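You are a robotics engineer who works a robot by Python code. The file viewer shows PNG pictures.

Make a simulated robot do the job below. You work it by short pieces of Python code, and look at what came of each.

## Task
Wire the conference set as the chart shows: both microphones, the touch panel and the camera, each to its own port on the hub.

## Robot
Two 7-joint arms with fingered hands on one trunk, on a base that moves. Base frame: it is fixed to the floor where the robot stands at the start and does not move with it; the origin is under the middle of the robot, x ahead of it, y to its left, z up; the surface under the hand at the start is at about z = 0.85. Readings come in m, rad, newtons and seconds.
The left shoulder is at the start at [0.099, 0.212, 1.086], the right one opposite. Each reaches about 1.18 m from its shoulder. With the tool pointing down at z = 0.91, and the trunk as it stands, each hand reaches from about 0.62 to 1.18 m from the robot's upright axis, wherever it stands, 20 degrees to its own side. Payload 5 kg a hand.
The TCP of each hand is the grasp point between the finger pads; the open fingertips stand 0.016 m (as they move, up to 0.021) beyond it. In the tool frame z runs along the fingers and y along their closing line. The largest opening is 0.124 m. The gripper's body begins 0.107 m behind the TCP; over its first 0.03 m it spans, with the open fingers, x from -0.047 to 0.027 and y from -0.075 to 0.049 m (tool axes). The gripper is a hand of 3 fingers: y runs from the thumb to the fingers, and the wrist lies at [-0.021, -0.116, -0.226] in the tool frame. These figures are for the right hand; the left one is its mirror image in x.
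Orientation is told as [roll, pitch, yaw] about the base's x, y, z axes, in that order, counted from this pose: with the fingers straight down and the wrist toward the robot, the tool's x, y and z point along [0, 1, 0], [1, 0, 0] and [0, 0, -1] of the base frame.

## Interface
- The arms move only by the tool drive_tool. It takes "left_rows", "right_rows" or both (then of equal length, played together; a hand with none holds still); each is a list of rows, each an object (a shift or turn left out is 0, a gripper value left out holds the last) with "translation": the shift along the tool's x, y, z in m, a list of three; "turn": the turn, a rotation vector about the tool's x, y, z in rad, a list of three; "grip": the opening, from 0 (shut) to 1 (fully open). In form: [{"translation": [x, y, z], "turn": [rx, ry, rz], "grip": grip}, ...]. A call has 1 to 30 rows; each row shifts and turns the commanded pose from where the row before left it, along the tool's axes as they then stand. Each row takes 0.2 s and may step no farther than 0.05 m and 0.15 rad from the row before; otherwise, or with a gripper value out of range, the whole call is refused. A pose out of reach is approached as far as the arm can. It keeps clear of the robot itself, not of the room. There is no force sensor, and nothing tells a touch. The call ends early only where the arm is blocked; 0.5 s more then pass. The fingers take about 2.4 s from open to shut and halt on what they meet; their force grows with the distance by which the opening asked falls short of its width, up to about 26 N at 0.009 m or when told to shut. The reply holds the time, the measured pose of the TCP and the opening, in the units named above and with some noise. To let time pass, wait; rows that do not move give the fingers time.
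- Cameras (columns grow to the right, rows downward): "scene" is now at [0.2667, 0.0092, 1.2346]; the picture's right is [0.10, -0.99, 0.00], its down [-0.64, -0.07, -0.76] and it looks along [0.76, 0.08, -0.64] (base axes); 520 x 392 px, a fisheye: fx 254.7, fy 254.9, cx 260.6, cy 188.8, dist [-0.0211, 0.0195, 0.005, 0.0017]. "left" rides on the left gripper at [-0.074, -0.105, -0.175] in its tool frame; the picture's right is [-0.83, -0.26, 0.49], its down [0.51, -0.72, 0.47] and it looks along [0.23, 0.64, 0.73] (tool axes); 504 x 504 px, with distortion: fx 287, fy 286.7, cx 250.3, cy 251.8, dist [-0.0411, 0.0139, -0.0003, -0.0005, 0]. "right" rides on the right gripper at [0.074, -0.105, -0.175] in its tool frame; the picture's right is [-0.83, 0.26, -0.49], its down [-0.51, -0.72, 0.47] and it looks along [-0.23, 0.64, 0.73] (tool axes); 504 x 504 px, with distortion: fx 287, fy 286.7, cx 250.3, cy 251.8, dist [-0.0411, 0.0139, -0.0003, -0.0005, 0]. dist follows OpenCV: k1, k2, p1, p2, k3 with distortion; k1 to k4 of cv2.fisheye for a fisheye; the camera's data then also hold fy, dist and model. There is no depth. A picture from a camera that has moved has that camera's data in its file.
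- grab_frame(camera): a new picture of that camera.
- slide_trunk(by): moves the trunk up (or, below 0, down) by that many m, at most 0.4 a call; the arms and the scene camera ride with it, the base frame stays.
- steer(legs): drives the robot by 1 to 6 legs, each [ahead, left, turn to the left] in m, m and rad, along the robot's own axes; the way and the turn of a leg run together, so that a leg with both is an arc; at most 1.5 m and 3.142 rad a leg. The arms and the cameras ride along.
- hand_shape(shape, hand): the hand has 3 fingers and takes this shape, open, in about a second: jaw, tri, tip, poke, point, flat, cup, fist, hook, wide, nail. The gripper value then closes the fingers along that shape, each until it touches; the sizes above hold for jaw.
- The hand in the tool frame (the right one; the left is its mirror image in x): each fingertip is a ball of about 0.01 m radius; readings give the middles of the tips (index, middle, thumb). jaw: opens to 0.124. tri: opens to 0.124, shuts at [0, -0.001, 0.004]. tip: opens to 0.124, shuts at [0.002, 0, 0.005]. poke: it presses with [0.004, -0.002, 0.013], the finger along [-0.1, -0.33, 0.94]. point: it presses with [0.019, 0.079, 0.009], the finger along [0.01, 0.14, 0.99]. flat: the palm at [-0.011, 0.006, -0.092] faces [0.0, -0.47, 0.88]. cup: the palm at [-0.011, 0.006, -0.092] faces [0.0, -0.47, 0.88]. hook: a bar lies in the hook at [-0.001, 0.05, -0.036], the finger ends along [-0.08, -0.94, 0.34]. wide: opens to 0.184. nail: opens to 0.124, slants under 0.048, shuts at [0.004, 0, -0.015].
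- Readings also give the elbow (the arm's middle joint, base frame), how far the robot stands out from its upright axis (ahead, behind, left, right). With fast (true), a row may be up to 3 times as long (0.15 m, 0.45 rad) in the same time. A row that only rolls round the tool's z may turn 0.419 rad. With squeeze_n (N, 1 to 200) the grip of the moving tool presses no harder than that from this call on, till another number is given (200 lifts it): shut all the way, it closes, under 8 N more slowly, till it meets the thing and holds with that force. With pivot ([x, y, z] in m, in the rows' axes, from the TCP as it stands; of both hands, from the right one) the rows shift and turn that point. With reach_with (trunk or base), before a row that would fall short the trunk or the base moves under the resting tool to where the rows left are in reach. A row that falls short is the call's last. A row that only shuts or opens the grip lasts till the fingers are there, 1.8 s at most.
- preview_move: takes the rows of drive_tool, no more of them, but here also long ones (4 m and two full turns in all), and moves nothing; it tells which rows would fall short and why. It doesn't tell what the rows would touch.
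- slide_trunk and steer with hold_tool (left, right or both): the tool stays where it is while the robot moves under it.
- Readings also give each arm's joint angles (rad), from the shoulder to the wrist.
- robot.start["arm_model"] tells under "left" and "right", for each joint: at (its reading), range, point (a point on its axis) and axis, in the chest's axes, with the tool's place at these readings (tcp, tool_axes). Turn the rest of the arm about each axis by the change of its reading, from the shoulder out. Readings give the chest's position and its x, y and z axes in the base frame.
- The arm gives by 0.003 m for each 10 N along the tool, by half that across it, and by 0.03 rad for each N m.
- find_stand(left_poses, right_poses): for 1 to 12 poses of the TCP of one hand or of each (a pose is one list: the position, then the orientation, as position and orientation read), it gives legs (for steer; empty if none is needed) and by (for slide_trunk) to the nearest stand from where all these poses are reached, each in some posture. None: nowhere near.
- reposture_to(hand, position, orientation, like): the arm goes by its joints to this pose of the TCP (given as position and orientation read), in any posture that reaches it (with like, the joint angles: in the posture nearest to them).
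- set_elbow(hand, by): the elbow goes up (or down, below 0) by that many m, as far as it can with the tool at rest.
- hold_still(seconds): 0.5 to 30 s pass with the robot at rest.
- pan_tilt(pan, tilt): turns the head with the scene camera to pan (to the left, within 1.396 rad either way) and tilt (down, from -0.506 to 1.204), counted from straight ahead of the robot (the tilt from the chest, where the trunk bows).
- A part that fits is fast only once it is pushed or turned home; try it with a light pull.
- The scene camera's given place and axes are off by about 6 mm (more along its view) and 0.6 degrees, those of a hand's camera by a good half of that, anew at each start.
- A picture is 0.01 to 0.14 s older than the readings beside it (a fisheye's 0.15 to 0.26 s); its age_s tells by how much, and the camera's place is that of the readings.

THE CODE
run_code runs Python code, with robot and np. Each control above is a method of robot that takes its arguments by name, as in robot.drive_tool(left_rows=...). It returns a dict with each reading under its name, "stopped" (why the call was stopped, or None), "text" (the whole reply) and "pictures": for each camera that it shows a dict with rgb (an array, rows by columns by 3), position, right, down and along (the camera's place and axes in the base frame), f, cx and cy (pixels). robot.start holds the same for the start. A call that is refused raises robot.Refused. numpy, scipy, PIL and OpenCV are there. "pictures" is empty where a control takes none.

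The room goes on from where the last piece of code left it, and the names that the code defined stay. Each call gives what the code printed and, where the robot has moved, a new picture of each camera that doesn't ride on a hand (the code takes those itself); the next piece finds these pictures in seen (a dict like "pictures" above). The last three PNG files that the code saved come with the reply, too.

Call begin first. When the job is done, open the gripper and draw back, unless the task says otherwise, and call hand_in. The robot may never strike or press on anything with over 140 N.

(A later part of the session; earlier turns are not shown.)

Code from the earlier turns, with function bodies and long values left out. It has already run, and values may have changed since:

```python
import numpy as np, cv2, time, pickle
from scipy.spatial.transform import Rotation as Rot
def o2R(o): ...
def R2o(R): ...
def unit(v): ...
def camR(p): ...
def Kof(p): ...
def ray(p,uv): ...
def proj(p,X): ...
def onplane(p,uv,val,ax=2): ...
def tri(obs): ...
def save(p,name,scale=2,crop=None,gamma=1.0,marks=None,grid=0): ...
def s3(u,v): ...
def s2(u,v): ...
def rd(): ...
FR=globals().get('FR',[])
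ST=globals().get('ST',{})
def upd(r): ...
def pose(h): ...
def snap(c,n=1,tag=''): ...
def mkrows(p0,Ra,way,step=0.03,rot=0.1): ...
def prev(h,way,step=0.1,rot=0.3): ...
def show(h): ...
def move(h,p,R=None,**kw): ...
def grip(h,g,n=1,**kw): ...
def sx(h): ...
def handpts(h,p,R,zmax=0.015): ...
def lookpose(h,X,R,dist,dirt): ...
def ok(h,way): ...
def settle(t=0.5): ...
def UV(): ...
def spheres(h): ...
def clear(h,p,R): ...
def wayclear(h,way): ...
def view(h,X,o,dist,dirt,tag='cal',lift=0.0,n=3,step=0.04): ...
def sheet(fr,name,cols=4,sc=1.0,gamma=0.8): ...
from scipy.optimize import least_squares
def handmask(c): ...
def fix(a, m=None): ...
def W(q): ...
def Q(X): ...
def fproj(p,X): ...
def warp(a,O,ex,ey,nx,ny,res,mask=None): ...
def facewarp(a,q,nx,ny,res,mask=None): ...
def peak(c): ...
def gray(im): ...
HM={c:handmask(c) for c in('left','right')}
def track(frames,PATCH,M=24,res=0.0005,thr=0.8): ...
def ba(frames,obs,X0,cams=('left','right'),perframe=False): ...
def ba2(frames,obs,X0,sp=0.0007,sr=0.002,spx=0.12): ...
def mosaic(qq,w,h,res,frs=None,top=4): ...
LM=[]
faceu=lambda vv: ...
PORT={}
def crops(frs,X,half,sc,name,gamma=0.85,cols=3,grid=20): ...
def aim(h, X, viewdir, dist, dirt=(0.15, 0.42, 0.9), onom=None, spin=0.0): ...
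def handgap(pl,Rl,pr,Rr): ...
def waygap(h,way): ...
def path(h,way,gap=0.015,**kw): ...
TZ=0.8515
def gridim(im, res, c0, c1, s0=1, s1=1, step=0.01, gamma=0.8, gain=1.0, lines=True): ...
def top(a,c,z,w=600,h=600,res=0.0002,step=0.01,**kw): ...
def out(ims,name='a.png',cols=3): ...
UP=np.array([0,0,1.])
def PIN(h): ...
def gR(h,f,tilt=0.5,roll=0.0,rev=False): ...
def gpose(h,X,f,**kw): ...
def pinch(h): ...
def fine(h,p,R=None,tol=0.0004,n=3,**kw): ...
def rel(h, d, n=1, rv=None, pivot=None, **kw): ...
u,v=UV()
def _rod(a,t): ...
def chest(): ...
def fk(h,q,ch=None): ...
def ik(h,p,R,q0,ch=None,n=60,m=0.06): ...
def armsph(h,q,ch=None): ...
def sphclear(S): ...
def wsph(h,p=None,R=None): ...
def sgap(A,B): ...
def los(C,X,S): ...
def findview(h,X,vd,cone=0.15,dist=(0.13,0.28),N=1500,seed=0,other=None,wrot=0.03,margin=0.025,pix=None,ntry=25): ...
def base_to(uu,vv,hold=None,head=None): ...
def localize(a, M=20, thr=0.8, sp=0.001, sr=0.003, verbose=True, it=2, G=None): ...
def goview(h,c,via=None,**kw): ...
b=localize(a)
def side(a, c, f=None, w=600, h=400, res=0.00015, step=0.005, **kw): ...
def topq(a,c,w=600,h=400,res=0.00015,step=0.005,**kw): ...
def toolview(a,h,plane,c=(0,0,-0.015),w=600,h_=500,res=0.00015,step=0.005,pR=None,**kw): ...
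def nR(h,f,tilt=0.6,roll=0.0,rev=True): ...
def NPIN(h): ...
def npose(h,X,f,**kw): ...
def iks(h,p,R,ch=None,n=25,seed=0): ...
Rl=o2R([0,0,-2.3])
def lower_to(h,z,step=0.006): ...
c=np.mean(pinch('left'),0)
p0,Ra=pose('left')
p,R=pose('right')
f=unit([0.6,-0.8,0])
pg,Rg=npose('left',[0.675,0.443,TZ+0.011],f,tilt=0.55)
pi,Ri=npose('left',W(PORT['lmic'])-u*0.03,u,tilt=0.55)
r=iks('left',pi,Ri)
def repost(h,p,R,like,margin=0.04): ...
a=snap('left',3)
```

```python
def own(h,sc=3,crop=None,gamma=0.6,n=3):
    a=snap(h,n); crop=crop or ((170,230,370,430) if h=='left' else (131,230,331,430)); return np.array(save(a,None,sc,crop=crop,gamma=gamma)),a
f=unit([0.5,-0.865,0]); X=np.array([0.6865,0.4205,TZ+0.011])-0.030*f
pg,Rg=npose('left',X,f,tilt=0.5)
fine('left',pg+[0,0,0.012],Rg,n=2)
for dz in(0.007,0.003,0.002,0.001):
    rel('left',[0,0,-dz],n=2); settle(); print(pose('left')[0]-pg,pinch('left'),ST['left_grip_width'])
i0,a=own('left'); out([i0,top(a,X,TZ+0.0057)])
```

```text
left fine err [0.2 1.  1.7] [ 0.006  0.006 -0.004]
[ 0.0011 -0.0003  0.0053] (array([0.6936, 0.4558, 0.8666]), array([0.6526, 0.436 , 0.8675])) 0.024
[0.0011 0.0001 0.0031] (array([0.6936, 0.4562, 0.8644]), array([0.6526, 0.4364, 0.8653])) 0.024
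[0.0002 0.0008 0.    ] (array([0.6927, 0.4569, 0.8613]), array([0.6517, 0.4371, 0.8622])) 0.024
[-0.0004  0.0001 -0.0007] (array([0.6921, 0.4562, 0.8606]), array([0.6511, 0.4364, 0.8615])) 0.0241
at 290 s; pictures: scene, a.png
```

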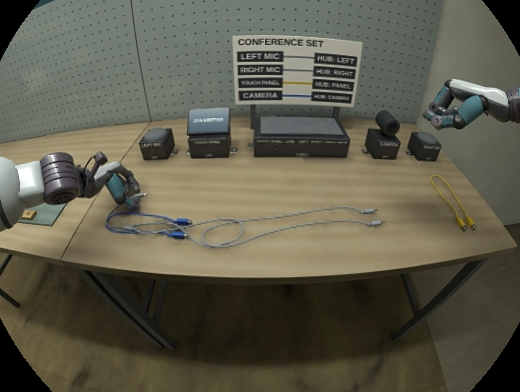

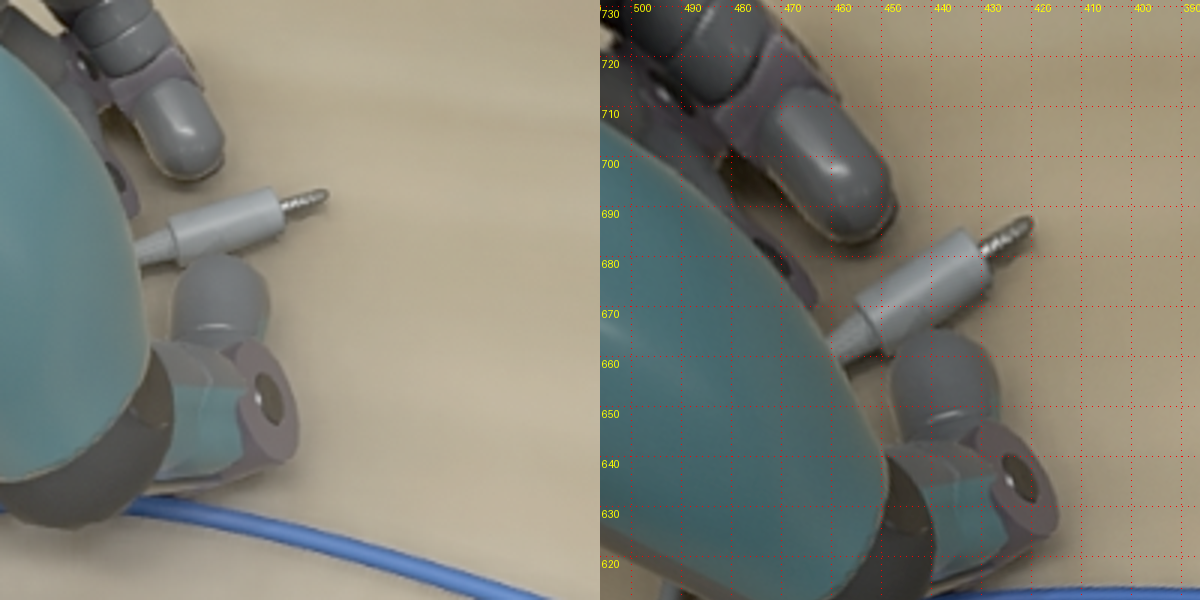

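```python
rel('left',[0,0,0.0],n=2,rv=[0,0,0.08],pivot=np.mean(pinch('left'),0)); rel('left',[0,0,-0.0008]); settle(); print(pinch('left'))
grip('left',0.0,n=2,squeeze_n=5); settle(0.5); print(pinch('left'),ST['left_grip_width'])
i1,a=own('left')
rel('left',[0,0,0.024],n=4); settle(); print(pinch('left'),ST['left_grip_width'],ST['left_fingertips'])
i2,a=own('left'); out([i1,i2])
```

```text
(array([0.6913, 0.4594, 0.861 ]), array([0.6522, 0.4355, 0.8623]))
left width 0.009 tips [[-0.006, 0.0121, -0.0133], [0.0134, -0.0043, -0.0573], [-0.0035, -0.0179, -0.0177]]
(array([0.6833, 0.452 , 0.8626]), array([0.6595, 0.439 , 0.8633])) 0.0067
(array([0.682 , 0.4515, 0.8831]), array([0.6578, 0.4389, 0.885 ])) 0.0052 [[-0.0061, 0.0103, -0.0139], [0.0133, -0.0036, -0.0652], [-0.0041, -0.0168, -0.0172]]
at 296 s; pictures: scene, a.png
```

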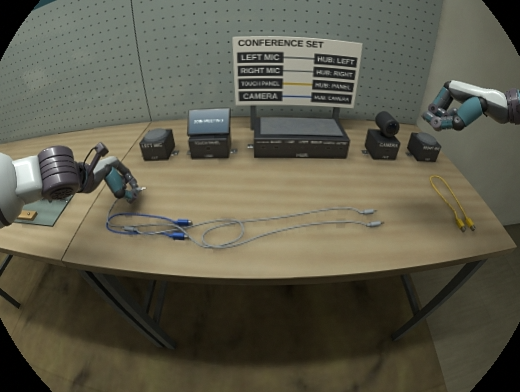

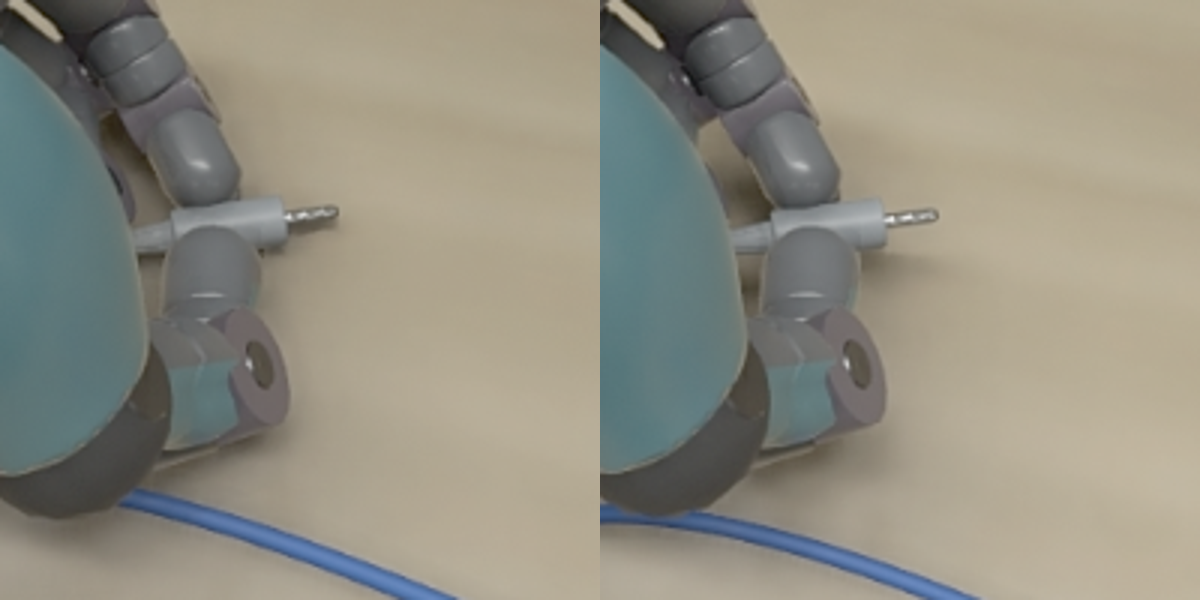

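```python
ims=[]
for sq in(9,14):
    grip('left',0.0,n=2,squeeze_n=sq); settle(2.0); print(sq,ST['left_grip_width'],ST['left_fingertips'])
    i,a=own('left',sc=5,crop=(200,260,320,350)); ims.append(i)
out(ims)
```

```text
left width 0.0043 tips [[-0.0061, 0.0103, -0.0139], [0.013, -0.0045, -0.0662], [-0.0041, -0.0168, -0.0172]]
9 0.0043 [[-0.0061, 0.0103, -0.0139], [0.013, -0.0045, -0.0662], [-0.0041, -0.0168, -0.0172]]
left width 0.0033 tips [[-0.0061, 0.0103, -0.0139], [0.0131, -0.0026, -0.0691], [-0.005, -0.0161, -0.0179]]
14 0.0033 [[-0.0055, 0.0094, -0.0139], [0.0129, -0.0025, -0.0695], [-0.005, -0.0161, -0.0179]]
at 302 s; pictures: scene, a.png
```

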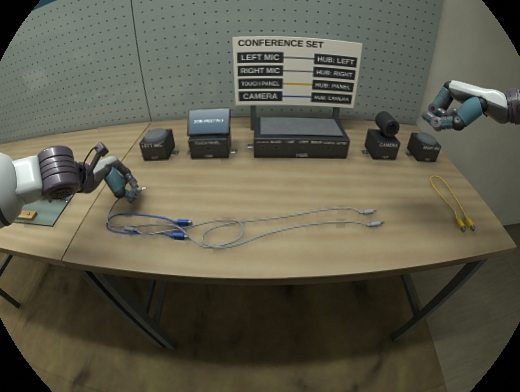

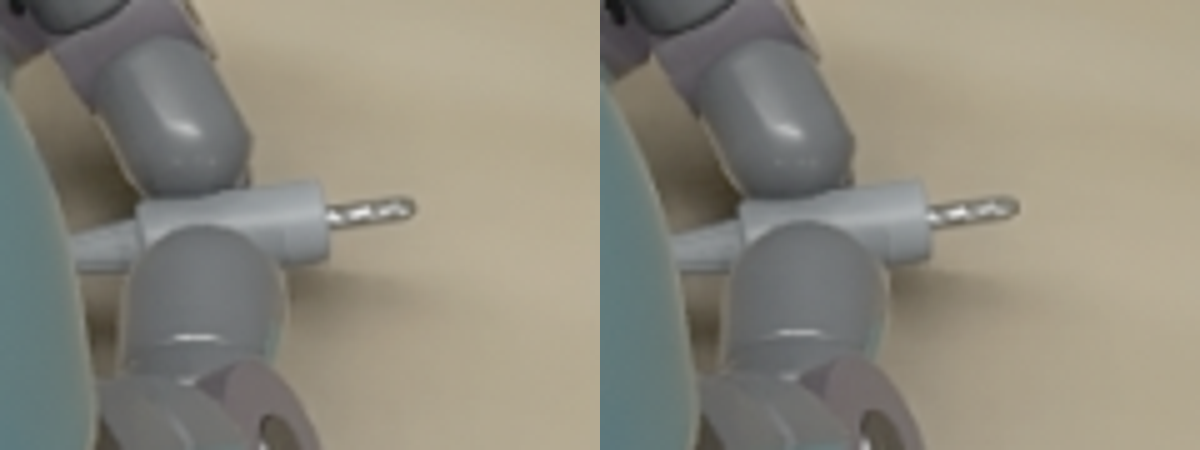

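```python
p0,Ra=pose('left')
Xp=W(PORT['lmic'])-u*0.06+UP*0.006
pi,Ri=npose('left',Xp,u,tilt=0.5)
path('left',[(p0+[0,0,0.02],Ra),(pi+[0,0,0.02]-u*0.02,Ri),(pi,Ri)],step=0.012,rot=0.07); settle(); show('left')
o=snap('left',4); ob=localize(o); save(o,'b.png',2,gamma=0.7)
vs=findview('right',W(PORT['lmic'])-u*0.015,W([0.25,1,-0.25]),dist=(0.25,0.5),cone=0.15,N=1200)
```

```text
left at [0.7915 0.469  0.88  ] err mm [-1.  -0.9  0.3] rot [ 0.002  0.004 -0.001] w 0.0024 clear 0.031 ('table', 0)
left p [0.7916 0.4691 0.8799] o [-0.497, -0.001, 1.677] w 0.0024 q [-0.555, 2.351, 0.953, 1.833, 1.037, -1.541, 2.812] elb [0.3667, 0.6119, 1.2252] t 306.7
loc 64 2 ['lmic_t', 'b0.38'] res 0.07 shift(uvz) [-0.2  0.9 -0.3] rot [3.5 1.  0.8]
cands 66 fails [24, 0, 0]
view d=0.445 w [ 0.2   0.95 -0.25] pix [102. 228.] p [0.8589 0.2309 1.0441] o [-1.13 -0.52  2.11] q [-0.76  2.51  1.27  1.65  0.85  0.3  -0.07]
view d=0.478 w [ 0.16  0.95 -0.26] pix [ 96. 401.] p [0.8643 0.2038 1.0459] o [ 0.27 -1.22  1.15] q [-1.03  2.51  1.5   1.43  0.7   0.64  0.96]
at 307 s; pictures: scene, b.png
```

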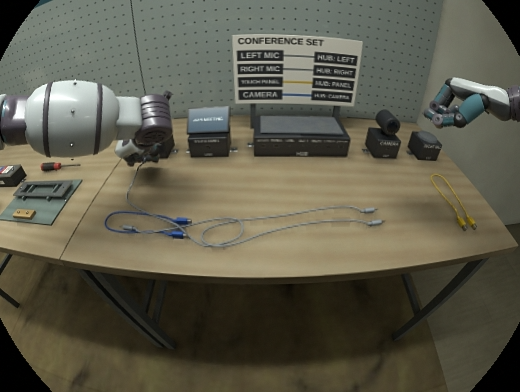

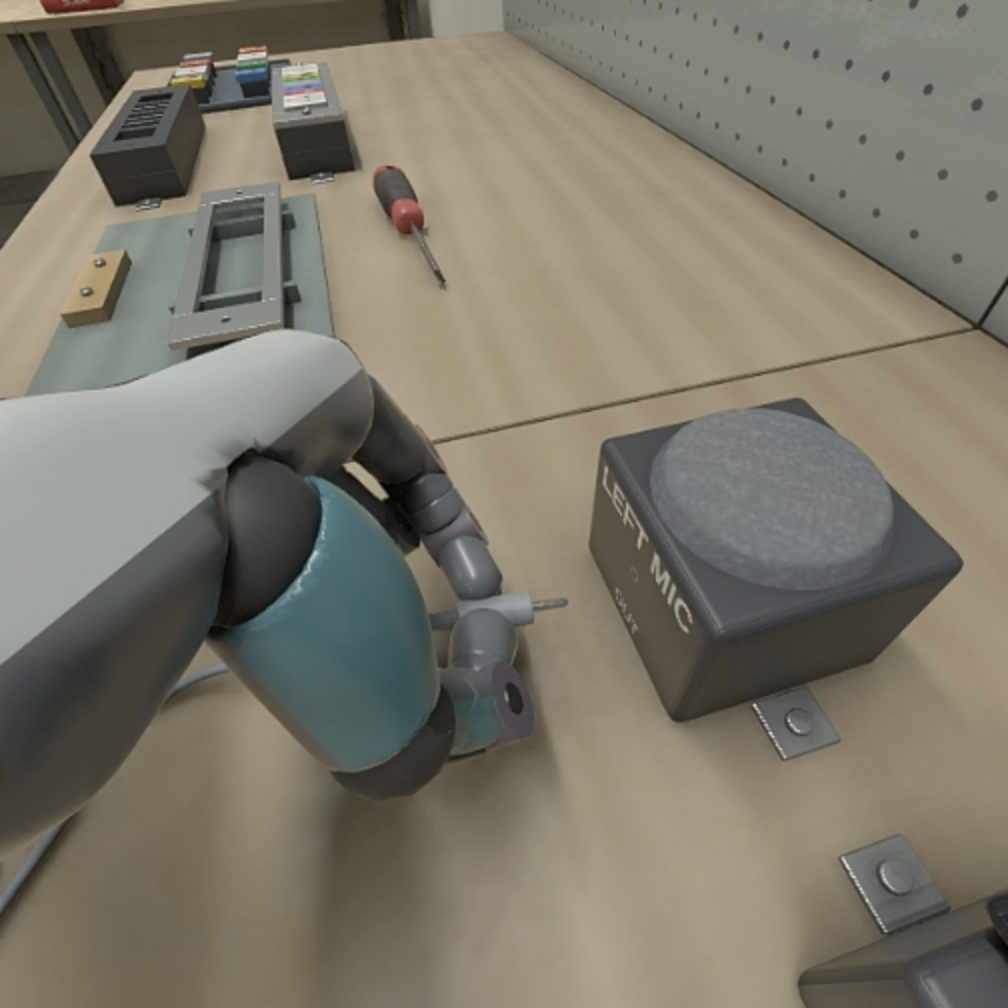

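```python
grip('left',0.0,n=1,squeeze_n=8)
cv=vs[1]; goview('right',cv,via=[(cv[1]+W([-0.1,-0.15,0.04]),o2R([0.4,-0.7,0.7]))]); show('right'); show('left')
a=snap('right',4); b=localize(a); save(a,'b.png',2,gamma=0.7)
o=snap('left',4); ob=localize(o)
c=W(PORT['lmic'])-u*0.035
out([side(b,c,gamma=0.6,w=700),topq(ob,c,gamma=0.6,w=700)])
```

```text
left width 0.0035 tips [[-0.0066, 0.0101, -0.0139], [0.0129, -0.0029, -0.0689], [-0.0041, -0.0152, -0.0172]]
Traceback (most recent call last):
  File "code53", line 3, in <module>
    cv=vs[1]; goview('right',cv,via=[(cv[1]+W([-0.1,-0.15,0.04]),o2R([0.4,-0.7,0.7]))]); show('right'); show('left')
              ~~~~~~^^^^^^^^^^^^^^^^^^^^^^^^^^^^^^^^^^^^^^^^^^^^^^^^^^^^^^^^^^^^^^^^^^^
Exception: right hand would fall short: row 5, 6 (row 5: joint 1, 5 at its end (1 is at the shoulder); short by 0.03 m and 0.105 rad; another posture of the arm reaches the last pose; with reach_with the robot looks for a place from which the rows are in reach)
right fingertips at the last pose, as now bent (base frame): [[0.847, 0.138, 1.065], [0.868, 0.134, 1.06], [0.837, 0.192, 1.076]]
at 307 s; pictures: scene
```

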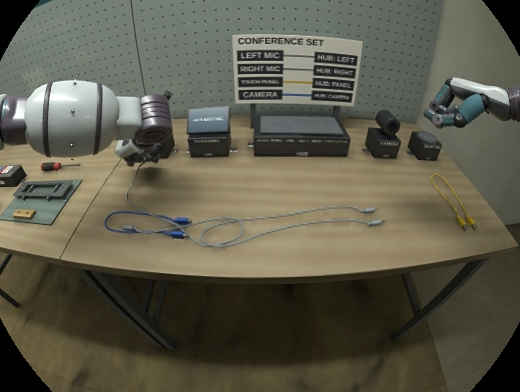

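```python
show('right')
repost('right',cv[1]+W([-0.08,-0.15,0.04]),cv[2],cv[6])
goview('right',cv); show('right'); show('left')
a=snap('right',4); b=localize(a); save(a,'b.png',2,gamma=0.7)
o=snap('left',4); ob=localize(o)
c=W(PORT['lmic'])-u*0.035
out([side(b,c,gamma=0.6,w=700),topq(ob,c,gamma=0.6,w=700)])
```

```text
right p [ 0.6802 -0.228   1.079 ] o [0.399, -0.302, 0.398] w 0.0 q [-0.185, 1.592, 1.1, 2.096, 1.85, -0.805, 0.321] elb [0.2097, -0.6317, 1.1198] t 307.4
repost clear 0.085 gap 0.248 [-0.94  2.17  1.45  1.68  0.65  0.7   1.07]
Traceback (most recent call last):
  File "code54", line 3, in <module>
    repost('right',cv[1]+W([-0.08,-0.15,0.04]),cv[2],cv[6])
    ~~~~~~^^^^^^^^^^^^^^^^^^^^^^^^^^^^^^^^^^^^^^^^^^^^^^^^^
  File "code48", line 10, in repost
    r=upd(robot.reposture_to(hand=h,position=[float(x) for x in p],orientation=[float(x) for x in R2o(R)],like=[float(x) for x in q1])); show(h)
          ~~~~~~~~~~~~~~~~~~^^^^^^^^^^^^^^^^^^^^^^^^^^^^^^^^^^^^^^^^^^^^^^^^^^^^^^^^^^^^^^^^^^^^^^^^^^^^^^^^^^^^^^^^^^^^^^^^^^^^^^^^^^
Refused: it found no way there; nothing moved
at 307 s; pictures: scene
```

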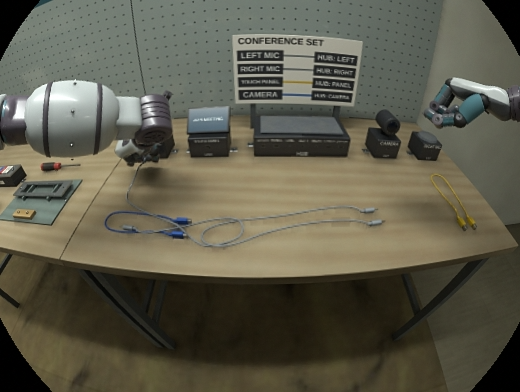

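```python
lib11=r'''
def findview2(h,X,vd,cone=0.15,dist=(0.13,0.28),N=1500,seed=0,wrot=0.03,margin=0.022,nprev=25,lift=0.03,vis=None,wdir=0.1):
    rng=np.random.default_rng(seed); o='left' if h=='right' else 'right'; X=np.array(X,float)
    O=wsph(o)+armsph(o,ST[o+'_joint angles']); p0,Ra=pose(h); cands=[]
    camA=np.array([[-0.83,0.26,-0.49],[-0.51,-0.72,0.47],[-0.23,0.64,0.73]])
    for i in range(N):
        uu,vv=(rng.uniform(60,195),rng.uniform(90,420)) if rng.random()<0.7 else (rng.uniform(120,330),rng.uniform(65,125))
        dt=unit(np.array([(uu-250)/275,(vv-252)/275,1])@camA)
        w=unit(unit(vd)+cone*rng.uniform(-1,1,3)); d=rng.uniform(*dist)
        p,R=aim(h,X,w,d,dt,spin=rng.uniform(-1.5,1.5)); S=wsph(h,p,R)
        if sphclear(S)<margin or sgap(S,O)<margin: continue
        cands.append((d+wdir*np.linalg.norm(w-unit(vd))+wrot*Rot.from_matrix(Ra.T@R).magnitude(),p,R,d,w,(uu,vv)))
    cands.sort(key=lambda c:c[0]); nf=[0,0,0,0]
    for c in cands[:400]:
        q=ik(h,c[1],c[2],ST[h+'_joint angles'],n=30,m=0.02)
        if q is None: nf[0]+=1; continue
        S=armsph(h,q)
        if sphclear(S)<margin or sgap(S,O)<margin: nf[1]+=1; continue
        way=[(c[1]+UP*lift,c[2]),(c[1],c[2])] if lift else [(c[1],c[2])]
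        if min(x[0] for x in wayclear(h,way))<min(0.016,clear(h,p0,Ra)[0]) or waygap(h,way)<0.016: nf[2]+=1; continue
        if 'every row' in prev(h,way)['text']:
            print('view d=%.3f'%c[3],'w',np.round(Q(c[4]),2),'pix',np.round(c[5]),'p',Q(c[1]),'o',np.round(R2o(c[2]),2),'q',np.round(q,2),nf); return way
        nf[3]+=1
        if nf[3]>=nprev: break
    print('no view',len(cands),nf)
def look(h,*a,**k):
    way=findview2(h,*a,**k)
    if way is None: raise Exception('no view')
    path(h,way,step=0.03,rot=0.12,margin=0.015,quiet=True); settle(0.6)
    q=ST[h+'_joint angles']; print('arm clear %.3f'%sphclear(armsph(h,q)),q)
'''
open('lib11.py','w').write(lib11); exec(lib11)
look('right',W(PORT['lmic'])-u*0.015,W([0.25,1,-0.25]),dist=(0.4,0.6),cone=0.15,N=1500); show('left')
a=snap('right',4); b=localize(a); save(a,'b.png',2,gamma=0.7)
o=snap('left',4); ob=localize(o)
c=W(PORT['lmic'])-u*0.035
out([side(b,c,gamma=0.6,w=700),topq(ob,c,gamma=0.6,w=700)])
```

```text
view d=0.444 w [ 0.32  0.92 -0.23] pix [129. 241.] p [0.886  0.1294 0.9974] o [-0.75 -0.7   1.86] q [-0.73  2.55  1.14  1.59  0.95  0.33  0.22] [3, 0, 0, 0]
arm clear 0.092 [-1.161, 2.505, 1.777, 1.593, 2.424, -0.276, -1.564]
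left p [0.7916 0.469  0.8799] o [-0.497, -0.001, 1.677] w 0.0035 q [-0.557, 2.351, 0.953, 1.833, 1.037, -1.541, 2.813] elb [0.3667, 0.6119, 1.2252] t 312.2
loc 65 7 ['dpanel_t', 'b0.20', 'b0.38'] res 0.05 shift(uvz) [ 1.5  0.6 -1.5] rot [ 0.7 -0.5  0.1]
loc 66 2 ['lmic_t', 'b0.38'] res 0.06 shift(uvz) [-0.3  0.9 -0.3] rot [3.5 1.  0.9]
at 312 s; pictures: scene, b.png, a.png
```

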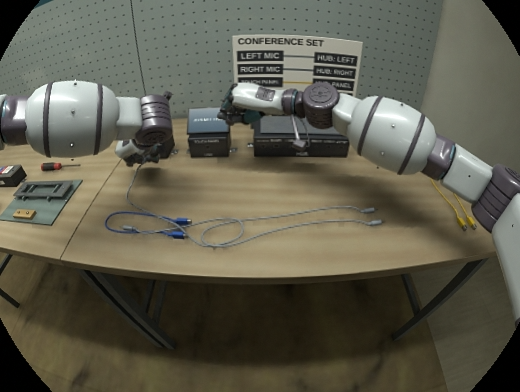

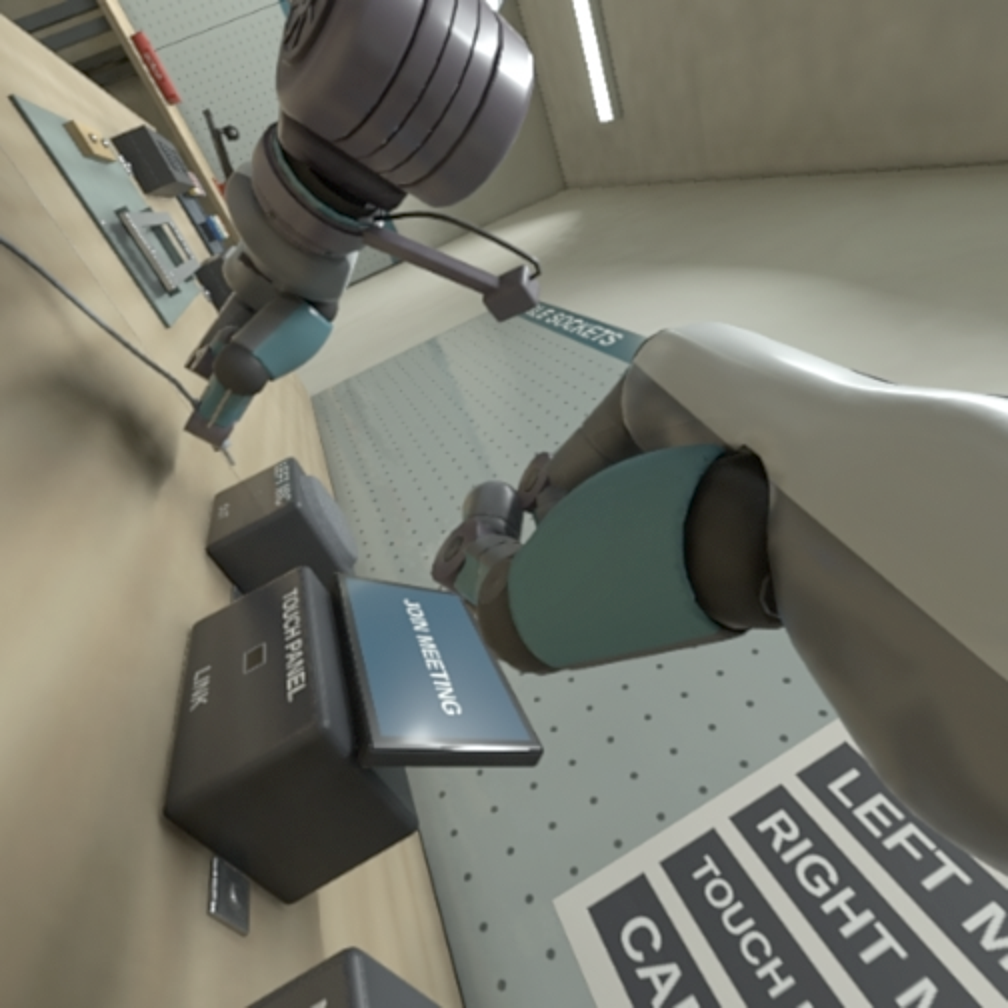

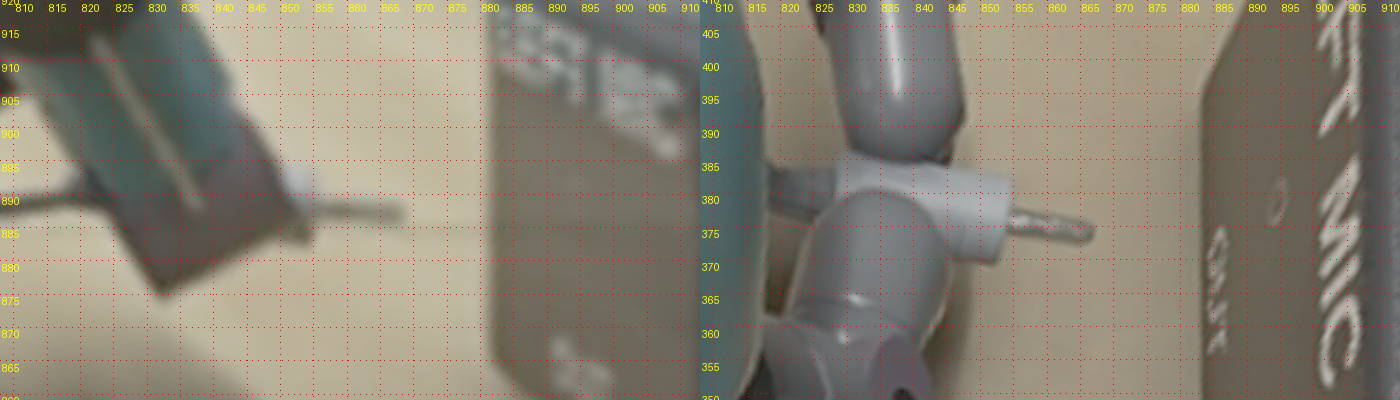

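```python
def tri2(b,qs,ob,qt):
    # qs: (u,v,z) read on the side plane, qt: (u,v,z) read on the top plane, in mm
    X,e=tri([(b,fproj(b,W(np.array(qs)/1e3))),(ob,fproj(ob,W(np.array(qt)/1e3)))]); print('tri',np.round(Q(X)*1e3,1),e); return X
vp,zp=PORT['lmic'][1]*1e3,889.2
T=tri2(b,(868.3,vp,886.8),ob,(867,373.7,zp)); B=tri2(b,(854,vp,887.6),ob,(854,375.4,zp))
d=unit(T-B); print(Q(d))
d=unit(W([1,-0.135,-0.04]))
def align(h,T,d,target,n=4):
    ax=np.cross(d,u); rv=unit(ax)*np.arcsin(np.linalg.norm(ax))
    rel(h,np.array(target)-T,n=n,rv=rv,pivot=T); settle(0.6)
p0,Ra=pose('left'); TT=Ra.T@(T-p0); DT=Ra.T@d; print(TT,DT)
align('left',T,d,W(PORT['lmic'])-u*0.008,n=6); show('left')
def both(h,port,du=-0.015,w=600,hh=300,res=0.0001,n=4,gamma=0.6):
    global b,ob
    oh='left' if h=='right' else 'right'
    b=localize(snap(oh,n)); ob=localize(snap(h,n)); c=W(PORT[port])+u*du
    p,R=pose(h); print('tip by arm',np.round(Q(p+R@TT)*1e3,1),'dir',np.round(Q(R@DT),3),'port',np.round(PORT[port]*1e3,1),'w',ST[h+'_grip_width'])
    ims=[side(b,c,gamma=gamma,w=w,h=hh,res=res),topq(ob,c,gamma=gamma,w=w,h=hh,res=res)]
    for k,im in enumerate(ims):
        s=1 if (k==1 or (b['position']-c)@v<0) else -1
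        x=int(round((w-1)/2-s*du/res)); im[hh//2,::3]=(0,255,0); im[hh//2-30:hh//2+30:3,x]=(0,255,0)
    return ims
out(both('left','lmic',w=700))
```

```text
tri [867.1 374.5 888. ] [array([0.1, 0.1]), array([-0.3,  0. ])]
tri [853.7 376.  888.3] [array([0.2, 0.3]), array([-0.7,  0. ])]
[ 0.9928 -0.1163 -0.0274]
[-0.0292 -0.0047  0.0066] [-0.852  -0.13    0.5071]
left p [0.8123 0.4737 0.8815] o [-0.534, 0.006, 1.812] w 0.0035 q [-0.63, 2.389, 1.035, 1.744, 1.04, -1.625, 2.887] elb [0.388, 0.601, 1.206] t 314.3
loc 67 7 ['dpanel_t', 'b0.20', 'b0.38'] res 0.05 shift(uvz) [ 1.5  0.7 -1.7] rot [ 1.  -0.9 -0.5]
loc 68 no landmarks
tip by arm [888.2 380.8 890.7] dir [ 1.     0.001 -0.002] port [895.4 379.1 889.2] w 0.0035
at 314 s; pictures: scene, a.png
```

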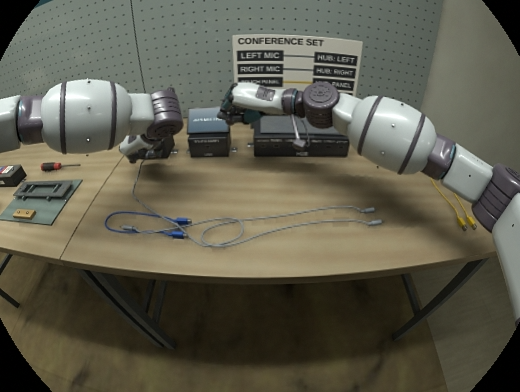

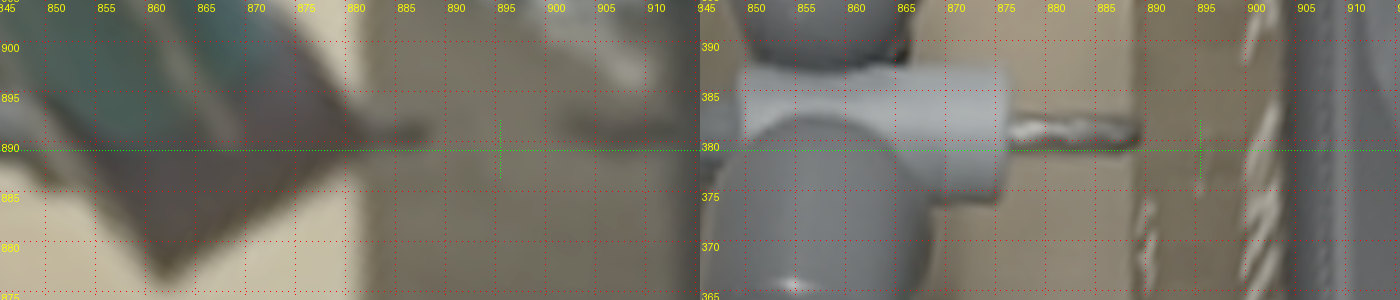

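```python
LM2=[]
for n,qq in PORT.items():
    dev=n in('dcam','rmic','dpanel','lmic')
    for tag,dv,zz,w,h in ([('t1',0.016,0.9085,136,56),('t2',-0.016,0.9085,136,56),('b',0,0.8625,150,56),('p',0,0.8892,88,64)] if dev else [('t',0,0.9075,156,52),('p',0,0.8892,88,64)]):
        q_=np.array([qq[0],qq[1]+dv,zz])
        try:
            im,ids=mosaic(q_,w,h,0.00025,top=2)
            if ids: LM2.append((n+'.'+tag,q_,im))
        except Exception as e: print('fail',n,tag)
q_=np.array([0.8961,-0.0817,0.8625]); LM2.append(('hub.b',q_,mosaic(q_,170,64,0.00025,top=2)[0]))
sh=np.zeros((70*5,180*7,3),np.uint8)
for i,(n,q_,im) in enumerate(LM2): sh[i//7*70:i//7*70+im.shape[0],i%7*180:i%7*180+im.shape[1]]=im
save(sh,'b.png',1,gamma=0.7)
lib12=r'''
def matchlm(b,lm,M=3,S=5,blur=0.45):
    name,qq,T=lm; u,v=UV(); h,w=T.shape[:2]; Xw=W(qq); res=0.00025
    d=Xw-b['position']
    if unit(d)@b['along']<0.55 or unit(d)@u<0.08 or np.linalg.norm(d)>0.65: return None
    cs=np.array([[-.5,-.5],[w-.5,-.5],[w-.5,h-.5],[-.5,h-.5]])
    P=fproj(b,Xw-v*((cs[:,:1]-(w-1)/2)*res)-UP*((cs[:,1:]-(h-1)/2)*res))
    x0,y0=np.floor(P.min(0)).astype(int); x1,y1=np.ceil(P.max(0)).astype(int)+1
    if x0-M<0 or y0-M<0 or x1+M>b['rgb'].shape[1] or y1+M>b['rgb'].shape[0]: return None
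    H=cv2.getPerspectiveTransform(cs.astype(np.float32),((P-[x0,y0]+.5)*S-.5).astype(np.float32)); sz=((x1-x0)*S,(y1-y0)*S)
    g=gray(T); R=cv2.warpPerspective(g,H,sz,flags=cv2.INTER_LINEAR,borderMode=cv2.BORDER_REPLICATE)
    m=cv2.warpPerspective(np.ones_like(g),H,sz,flags=cv2.INTER_NEAREST)
    if m.sum()<S*S*12 or (cv2.resize(HM[b['cam']][y0:y1,x0:x1],sz)[m>0]==0).any(): return None
    R=cv2.GaussianBlur(R,(0,0),blur*S)
    I=cv2.resize(gray(b['rgb'][y0-M:y1+M,x0-M:x1+M]),None,fx=S,fy=S,interpolation=cv2.INTER_CUBIC)
    c=np.nan_to_num(cv2.matchTemplate(I,R,cv2.TM_CCOEFF_NORMED,mask=m))
    mx,dx,dy=peak(c); return mx,Xw,fproj(b,Xw)+np.array([dx,dy])/S
def localize2(a,thr=0.7,sp=0.0008,sr=0.002,verbose=True,skip=()):
    u,v=UV(); b0=fix(a); b=localize(a,verbose=False,it=1); X=[];U=[];nm=[]
    for lm in LM2:
        if lm[0] in skip: continue
        r=matchlm(b,lm)
        if r and r[0]>thr: X.append(r[1]);U.append(r[2]);nm.append(lm[0])
    for name,qq,T in LM:
        if name!='c': continue
        Xw=W(qq); d=Xw-b['position']; M=10
        if unit(d)@b['along']<0.5 or unit(d)@u<0.3 or np.linalg.norm(d)>0.75: continue
        h,w=T.shape; im,m=facewarp(b,qq,w+2*M,h+2*M,0.0005,HM[a['cam']])
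        if m.min()==0: continue
        mx,dx,dy=peak(cv2.matchTemplate(gray(im),T,cv2.TM_CCOEFF_NORMED))
        if mx>0.85: X.append(Xw);U.append(fproj(b,Xw-v*dx*0.0005-UP*dy*0.0005));nm.append('c')
    n=len(X)
    if n==0:
        if verbose: print('loc',a['id'],'no landmarks')
        b=dict(b); b['nlm']=0; return b
    X=np.array(X);U=np.array(U)
    f=lambda x: np.r_[(fproj(fix(b0,x),X)-U).ravel()/0.2,x/np.array([sp]*3+[sr]*3)]
    r=least_squares(f,np.zeros(6),loss='soft_l1',f_scale=1.5,x_scale=0.001); b=fix(b0,r.x); b['nlm']=n
    if verbose: print('loc',a['id'],n,[x for x in nm if x!='c'],'res %.2f'%(np.median(np.abs(r.fun[:2*n]))*0.2),'shift',np.round(Q(b['position']-b0['position'])*1e3,1),'rot',np.round(Q(camR(b0)@r.x[3:])*1e3,1))
    return b
'''
open('lib12.py','w').write(lib12); exec(lib12)
for i in(64,66,68,67): localize2(FR[i])
def both(h,port,du=-0.015,w=700,hh=300,res=0.0001,n=4,gamma=0.6):
    global b,ob
    oh='left' if h=='right' else 'right'
    b=localize2(snap(oh,n)); ob=localize2(snap(h,n)); c=W(PORT[port])+u*du
    p,R=pose(h); print('tip by arm',np.round(Q(p+R@TT)*1e3,1),'dir',np.round(Q(R@DT),3),'port',np.round(PORT[port]*1e3,1),'w',ST[h+'_grip_width'])
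    print('los side',np.round(Q(unit(c-b['position'])),2),'own',np.round(Q(unit(c-ob['position'])),2))
    ims=[side(b,c,gamma=gamma,w=w,h=hh,res=res),topq(ob,c,gamma=gamma,w=w,h=hh,res=res)]
    for k,im in enumerate(ims):
        s=1 if (k==1 or (b['position']-c)@v<0) else -1
        x=int(round((w-1)/2-s*du/res)); im[hh//2,::3]=(0,255,0); im[hh//2-30:hh//2+30:3,x]=(0,255,0)
    return ims
out(both('left','lmic'))
```

```text
loc 64 4 ['lmic.t1', 'lmic.t2', 'lmic.b', 'lmic.p'] res 0.16 shift [ 0.2  1.4 -0.7] rot [2.6 0.3 0.1]
loc 66 4 ['lmic.t1', 'lmic.t2', 'lmic.b', 'lmic.p'] res 0.15 shift [ 0.1  1.5 -0.7] rot [2.9 0.3 0.2]
loc 68 3 ['lmic.t1', 'lmic.t2', 'lmic.b'] res 0.04 shift [-0.3  1.  -0.9] rot [1.2 0.5 0.3]
loc 67 10 ['dpanel.t1', 'dpanel.t2', 'dpanel.b', 'dpanel.p', 'lmic.t1', 'lmic.t2', 'lmic.b'] res 0.08 shift [ 1.8  0.6 -2.4] rot [ 1.1 -2.7 -0. ]
loc 69 10 ['dpanel.t1', 'dpanel.t2', 'dpanel.b', 'dpanel.p', 'lmic.t1', 'lmic.t2', 'lmic.b'] res 0.09 shift [ 1.8  0.6 -2.4] rot [ 1.1 -2.7 -0. ]
loc 70 3 ['lmic.t1', 'lmic.t2', 'lmic.b'] res 0.04 shift [-0.3  1.  -0.9] rot [1.2 0.5 0.3]
tip by arm [888.2 380.8 890.7] dir [ 1.     0.001 -0.002] port [895.4 379.1 889.2] w 0.0035
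los side [ 0.32  0.92 -0.22] own [ 0.14  0.5  -0.85]
at 314 s; pictures: b.png, a.png
```

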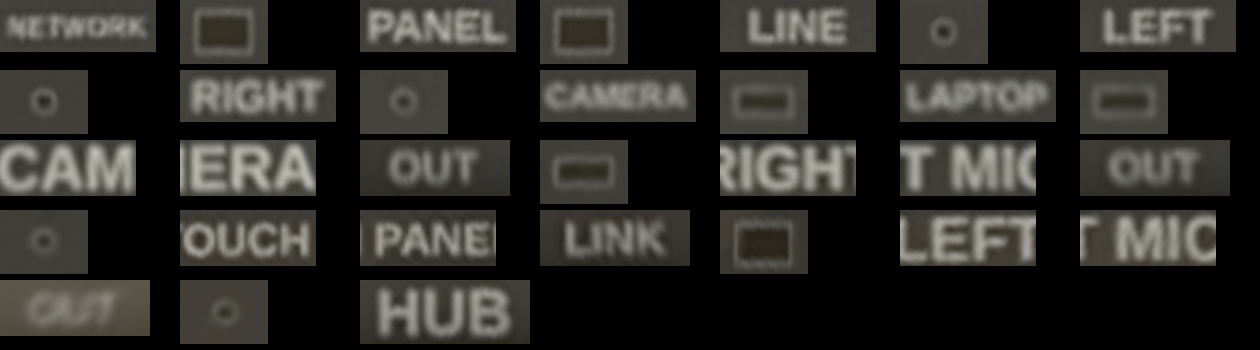

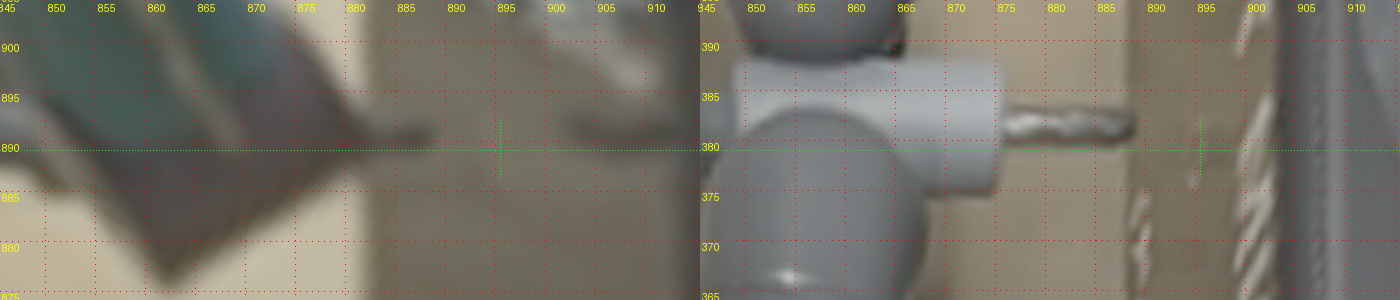

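```python
rel('left',W([0.004,-0.00165,-0.0011]),n=2); settle(0.6)
out(both('left','lmic'))
```

```text
loc 71 10 ['dpanel.t1', 'dpanel.t2', 'dpanel.b', 'dpanel.p', 'lmic.t1', 'lmic.t2', 'lmic.b'] res 0.06 shift [ 1.7  0.7 -2.4] rot [ 1.2 -2.8 -0.2]
loc 72 2 ['lmic.t1', 'lmic.t2'] res 0.13 shift [0.4 1.3 0.3] rot [ 0.8 -0.4 -0.4]
tip by arm [892.2 377.9 890.4] dir [ 1.     0.001 -0.002] port [895.4 379.1 889.2] w 0.0035
los side [ 0.32  0.92 -0.23] own [ 0.12  0.51 -0.85]
at 316 s; pictures: scene, a.png
```

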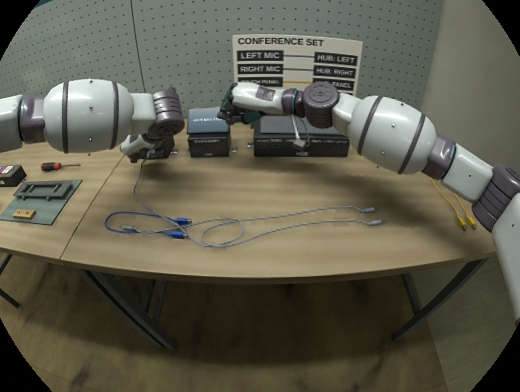

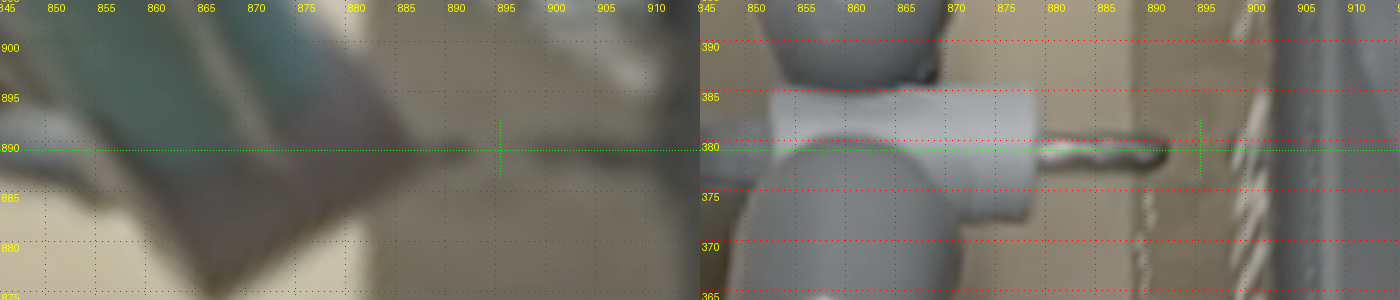

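```python
grip('left',0.0,n=1,squeeze_n=12)
rel('left',u*0.007,n=5); settle(0.6)
out(both('left','lmic'))
```

```text
left width 0.0035 tips [[-0.0066, 0.0101, -0.0139], [0.0118, -0.003, -0.0683], [-0.0031, -0.0156, -0.0171]]
loc 73 10 ['dpanel.t1', 'dpanel.t2', 'dpanel.b', 'dpanel.p', 'lmic.t1', 'lmic.t2', 'lmic.b'] res 0.05 shift [ 1.6  0.9 -2.3] rot [ 0.8 -2.7 -0.8]
loc 74 2 ['lmic.t1', 'lmic.t2'] res 0.08 shift [-0.3  1.1  0.8] rot [ 1.3  0.2 -0.1]
tip by arm [898.4 378.1 889.8] dir [ 1.    -0.    -0.001] port [895.4 379.1 889.2] w 0.0038
los side [ 0.32  0.92 -0.23] own [ 0.1   0.51 -0.85]
at 318 s; pictures: scene, a.png
```

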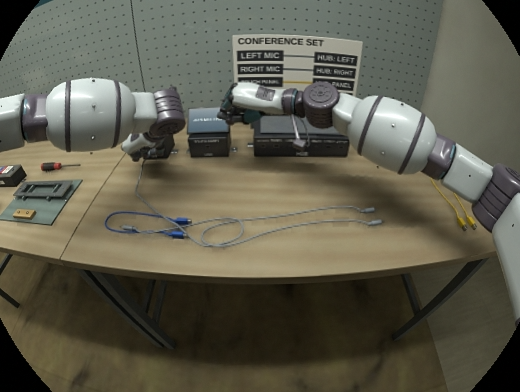

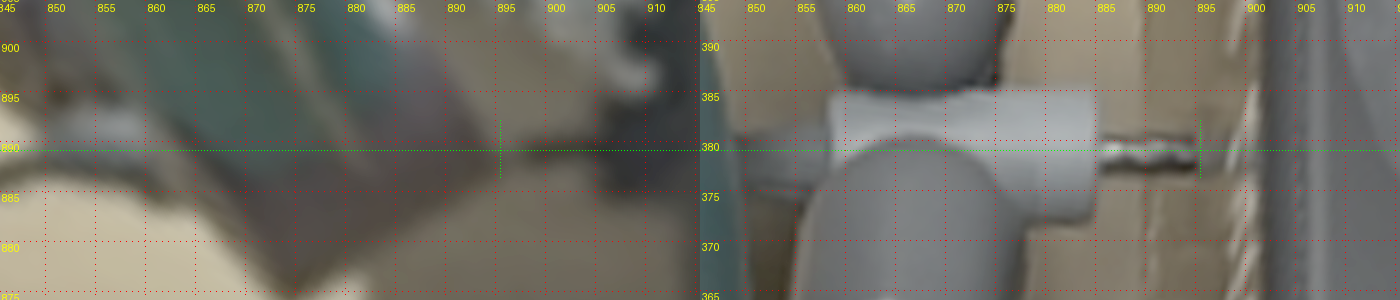

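```python
ims=[]
for du in(0.006,0.005):
    rel('left',u*du,n=4); settle(0.6); ims+=both('left','lmic'); print(ST['left_fingertips'])
out(ims,cols=2)
```

```text
loc 75 9 ['dpanel.t1', 'dpanel.t2', 'dpanel.b', 'dpanel.p', 'lmic.t2', 'lmic.b'] res 0.07 shift [ 0.4 -0.6 -1.4] rot [-1.  -1.  -0.5]
loc 76 2 ['lmic.t1', 'lmic.t2'] res 0.11 shift [-0.5  1.4  0.1] rot [0.8 0.4 0.3]
tip by arm [903.9 379.  889.6] dir [ 1.     0.001 -0.001] port [895.4 379.1 889.2] w 0.0031
los side [ 0.32  0.92 -0.23] own [ 0.07  0.52 -0.85]
[[-0.0066, 0.0088, -0.014], [0.0134, -0.0031, -0.0708], [-0.0031, -0.0156, -0.0171]]
loc 77 10 ['dpanel.t1', 'dpanel.t2', 'dpanel.b', 'dpanel.p', 'lmic.t2', 'lmic.b'] res 0.07 shift [ 0.4 -0.6 -1.4] rot [-1.3 -1.  -0.4]
loc 78 no landmarks
tip by arm [907.3 378.5 889.9] dir [ 1.     0.001 -0.001] port [895.4 379.1 889.2] w 0.003
los side [ 0.32  0.92 -0.23] own [ 0.05  0.52 -0.85]
[[-0.0068, 0.0103, -0.0139], [0.0134, -0.0031, -0.0708], [-0.0034, -0.0148, -0.0169]]
at 322 s; pictures: scene, a.png
```

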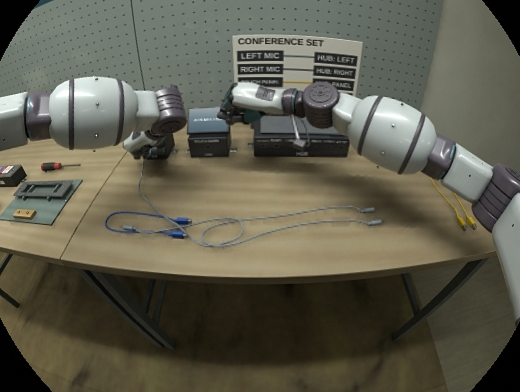

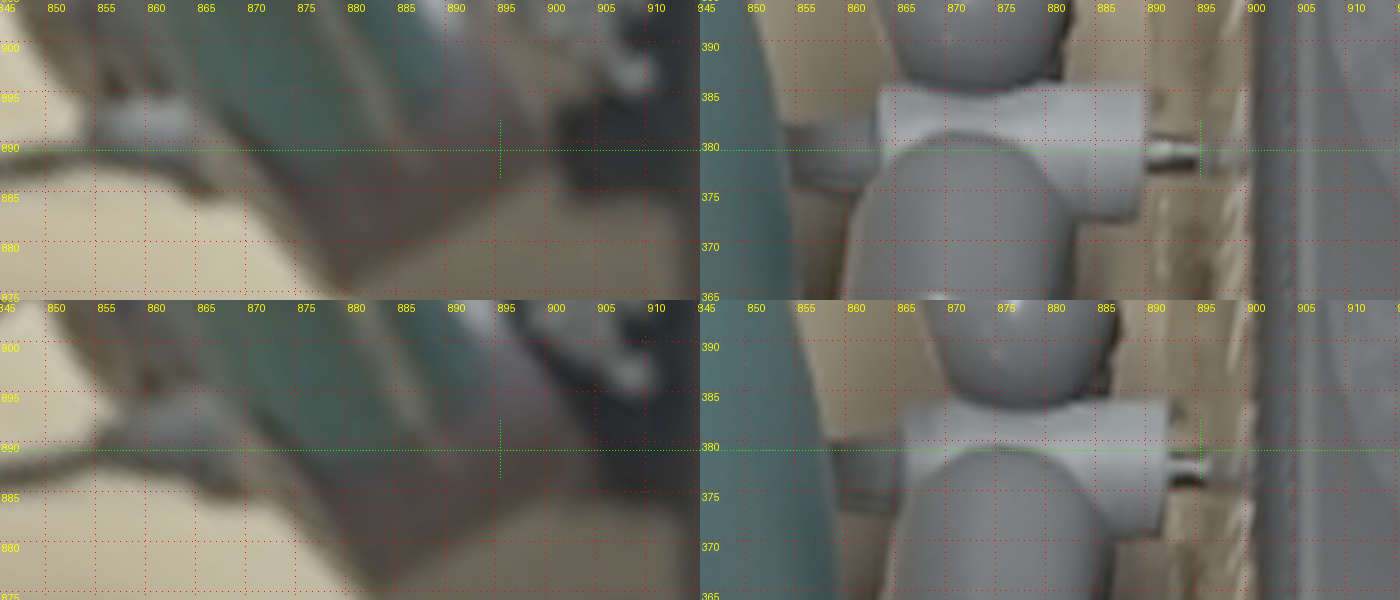

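```python
grip('left',0.0,n=1,squeeze_n=20)
def ownview(h,port,du=-0.015,w=700,hh=300,res=0.0001,n=3):
    global ob
    ob=localize2(snap(h,n),verbose=False); c=W(PORT[port])+u*du; p,R=pose(h)
    print('tip by arm',np.round(Q(p+R@TT)*1e3,1),'w',ST[h+'_grip_width'],'nlm',ob['nlm'])
    return topq(ob,c,gamma=0.6,w=w,h=hh,res=res)
ims=[]
for du in(0.003,0.003):
    rel('left',u*du,n=2); settle(0.6); ims.append(ownview('left','lmic'))
out(ims,cols=2)
```

```text
left width 0.0011 tips [[-0.0089, 0.0097, -0.0139], [0.0134, -0.0031, -0.0708], [-0.0034, -0.0148, -0.0169]]
tip by arm [910.8 378.9 889.8] w 0.0016 nlm 0
tip by arm [913.3 378.  891.3] w 0.0016 nlm 0
at 326 s; pictures: scene, a.png
```

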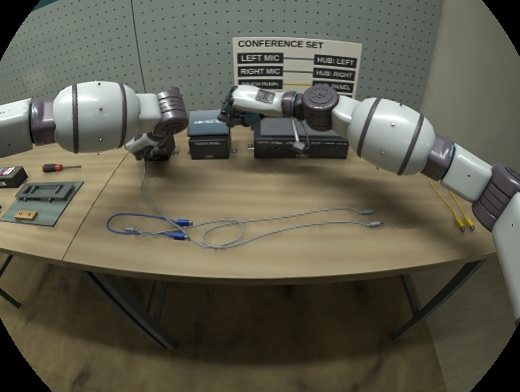

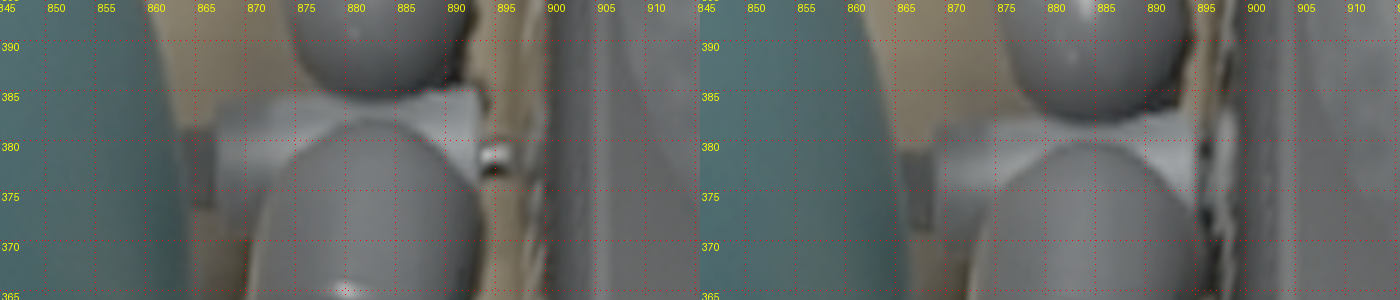

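```python
rel('left',-u*0.001); grip('left',0.2,n=2,squeeze_n=200); settle()
i0=ownview('left','lmic')
rel('left',-u*0.012+UP*0.004,n=3); rel('left',-u*0.02+UP*0.02,n=3); settle()
ims=both('left','lmic'); out([i0]+ims,cols=2); save(ob,'b.png',2,gamma=0.7)
```

```text
left width 0.0259 tips [[-0.0054, 0.0227, -0.0143], [0.0133, -0.0046, -0.0568], [-0.0029, -0.0239, -0.0155]]
tip by arm [915.3 378.4 889.2] w 0.0258 nlm 0
loc 82 10 ['dpanel.t1', 'dpanel.t2', 'dpanel.b', 'dpanel.p', 'lmic.t1', 'lmic.t2', 'lmic.b'] res 0.05 shift [ 0.3 -0.4 -1.6] rot [-0.4 -1.6 -1. ]
loc 83 2 ['lmic.t1', 'lmic.t2'] res 0.16 shift [-0.3  1.4 -0.2] rot [0.9 0.4 0.2]
tip by arm [884.2 377.6 913.5] dir [ 1.     0.002 -0.003] port [895.4 379.1 889.2] w 0.0258
los side [ 0.32  0.92 -0.22] own [ 0.15  0.47 -0.87]
at 332 s; pictures: scene, a.png, b.png
```

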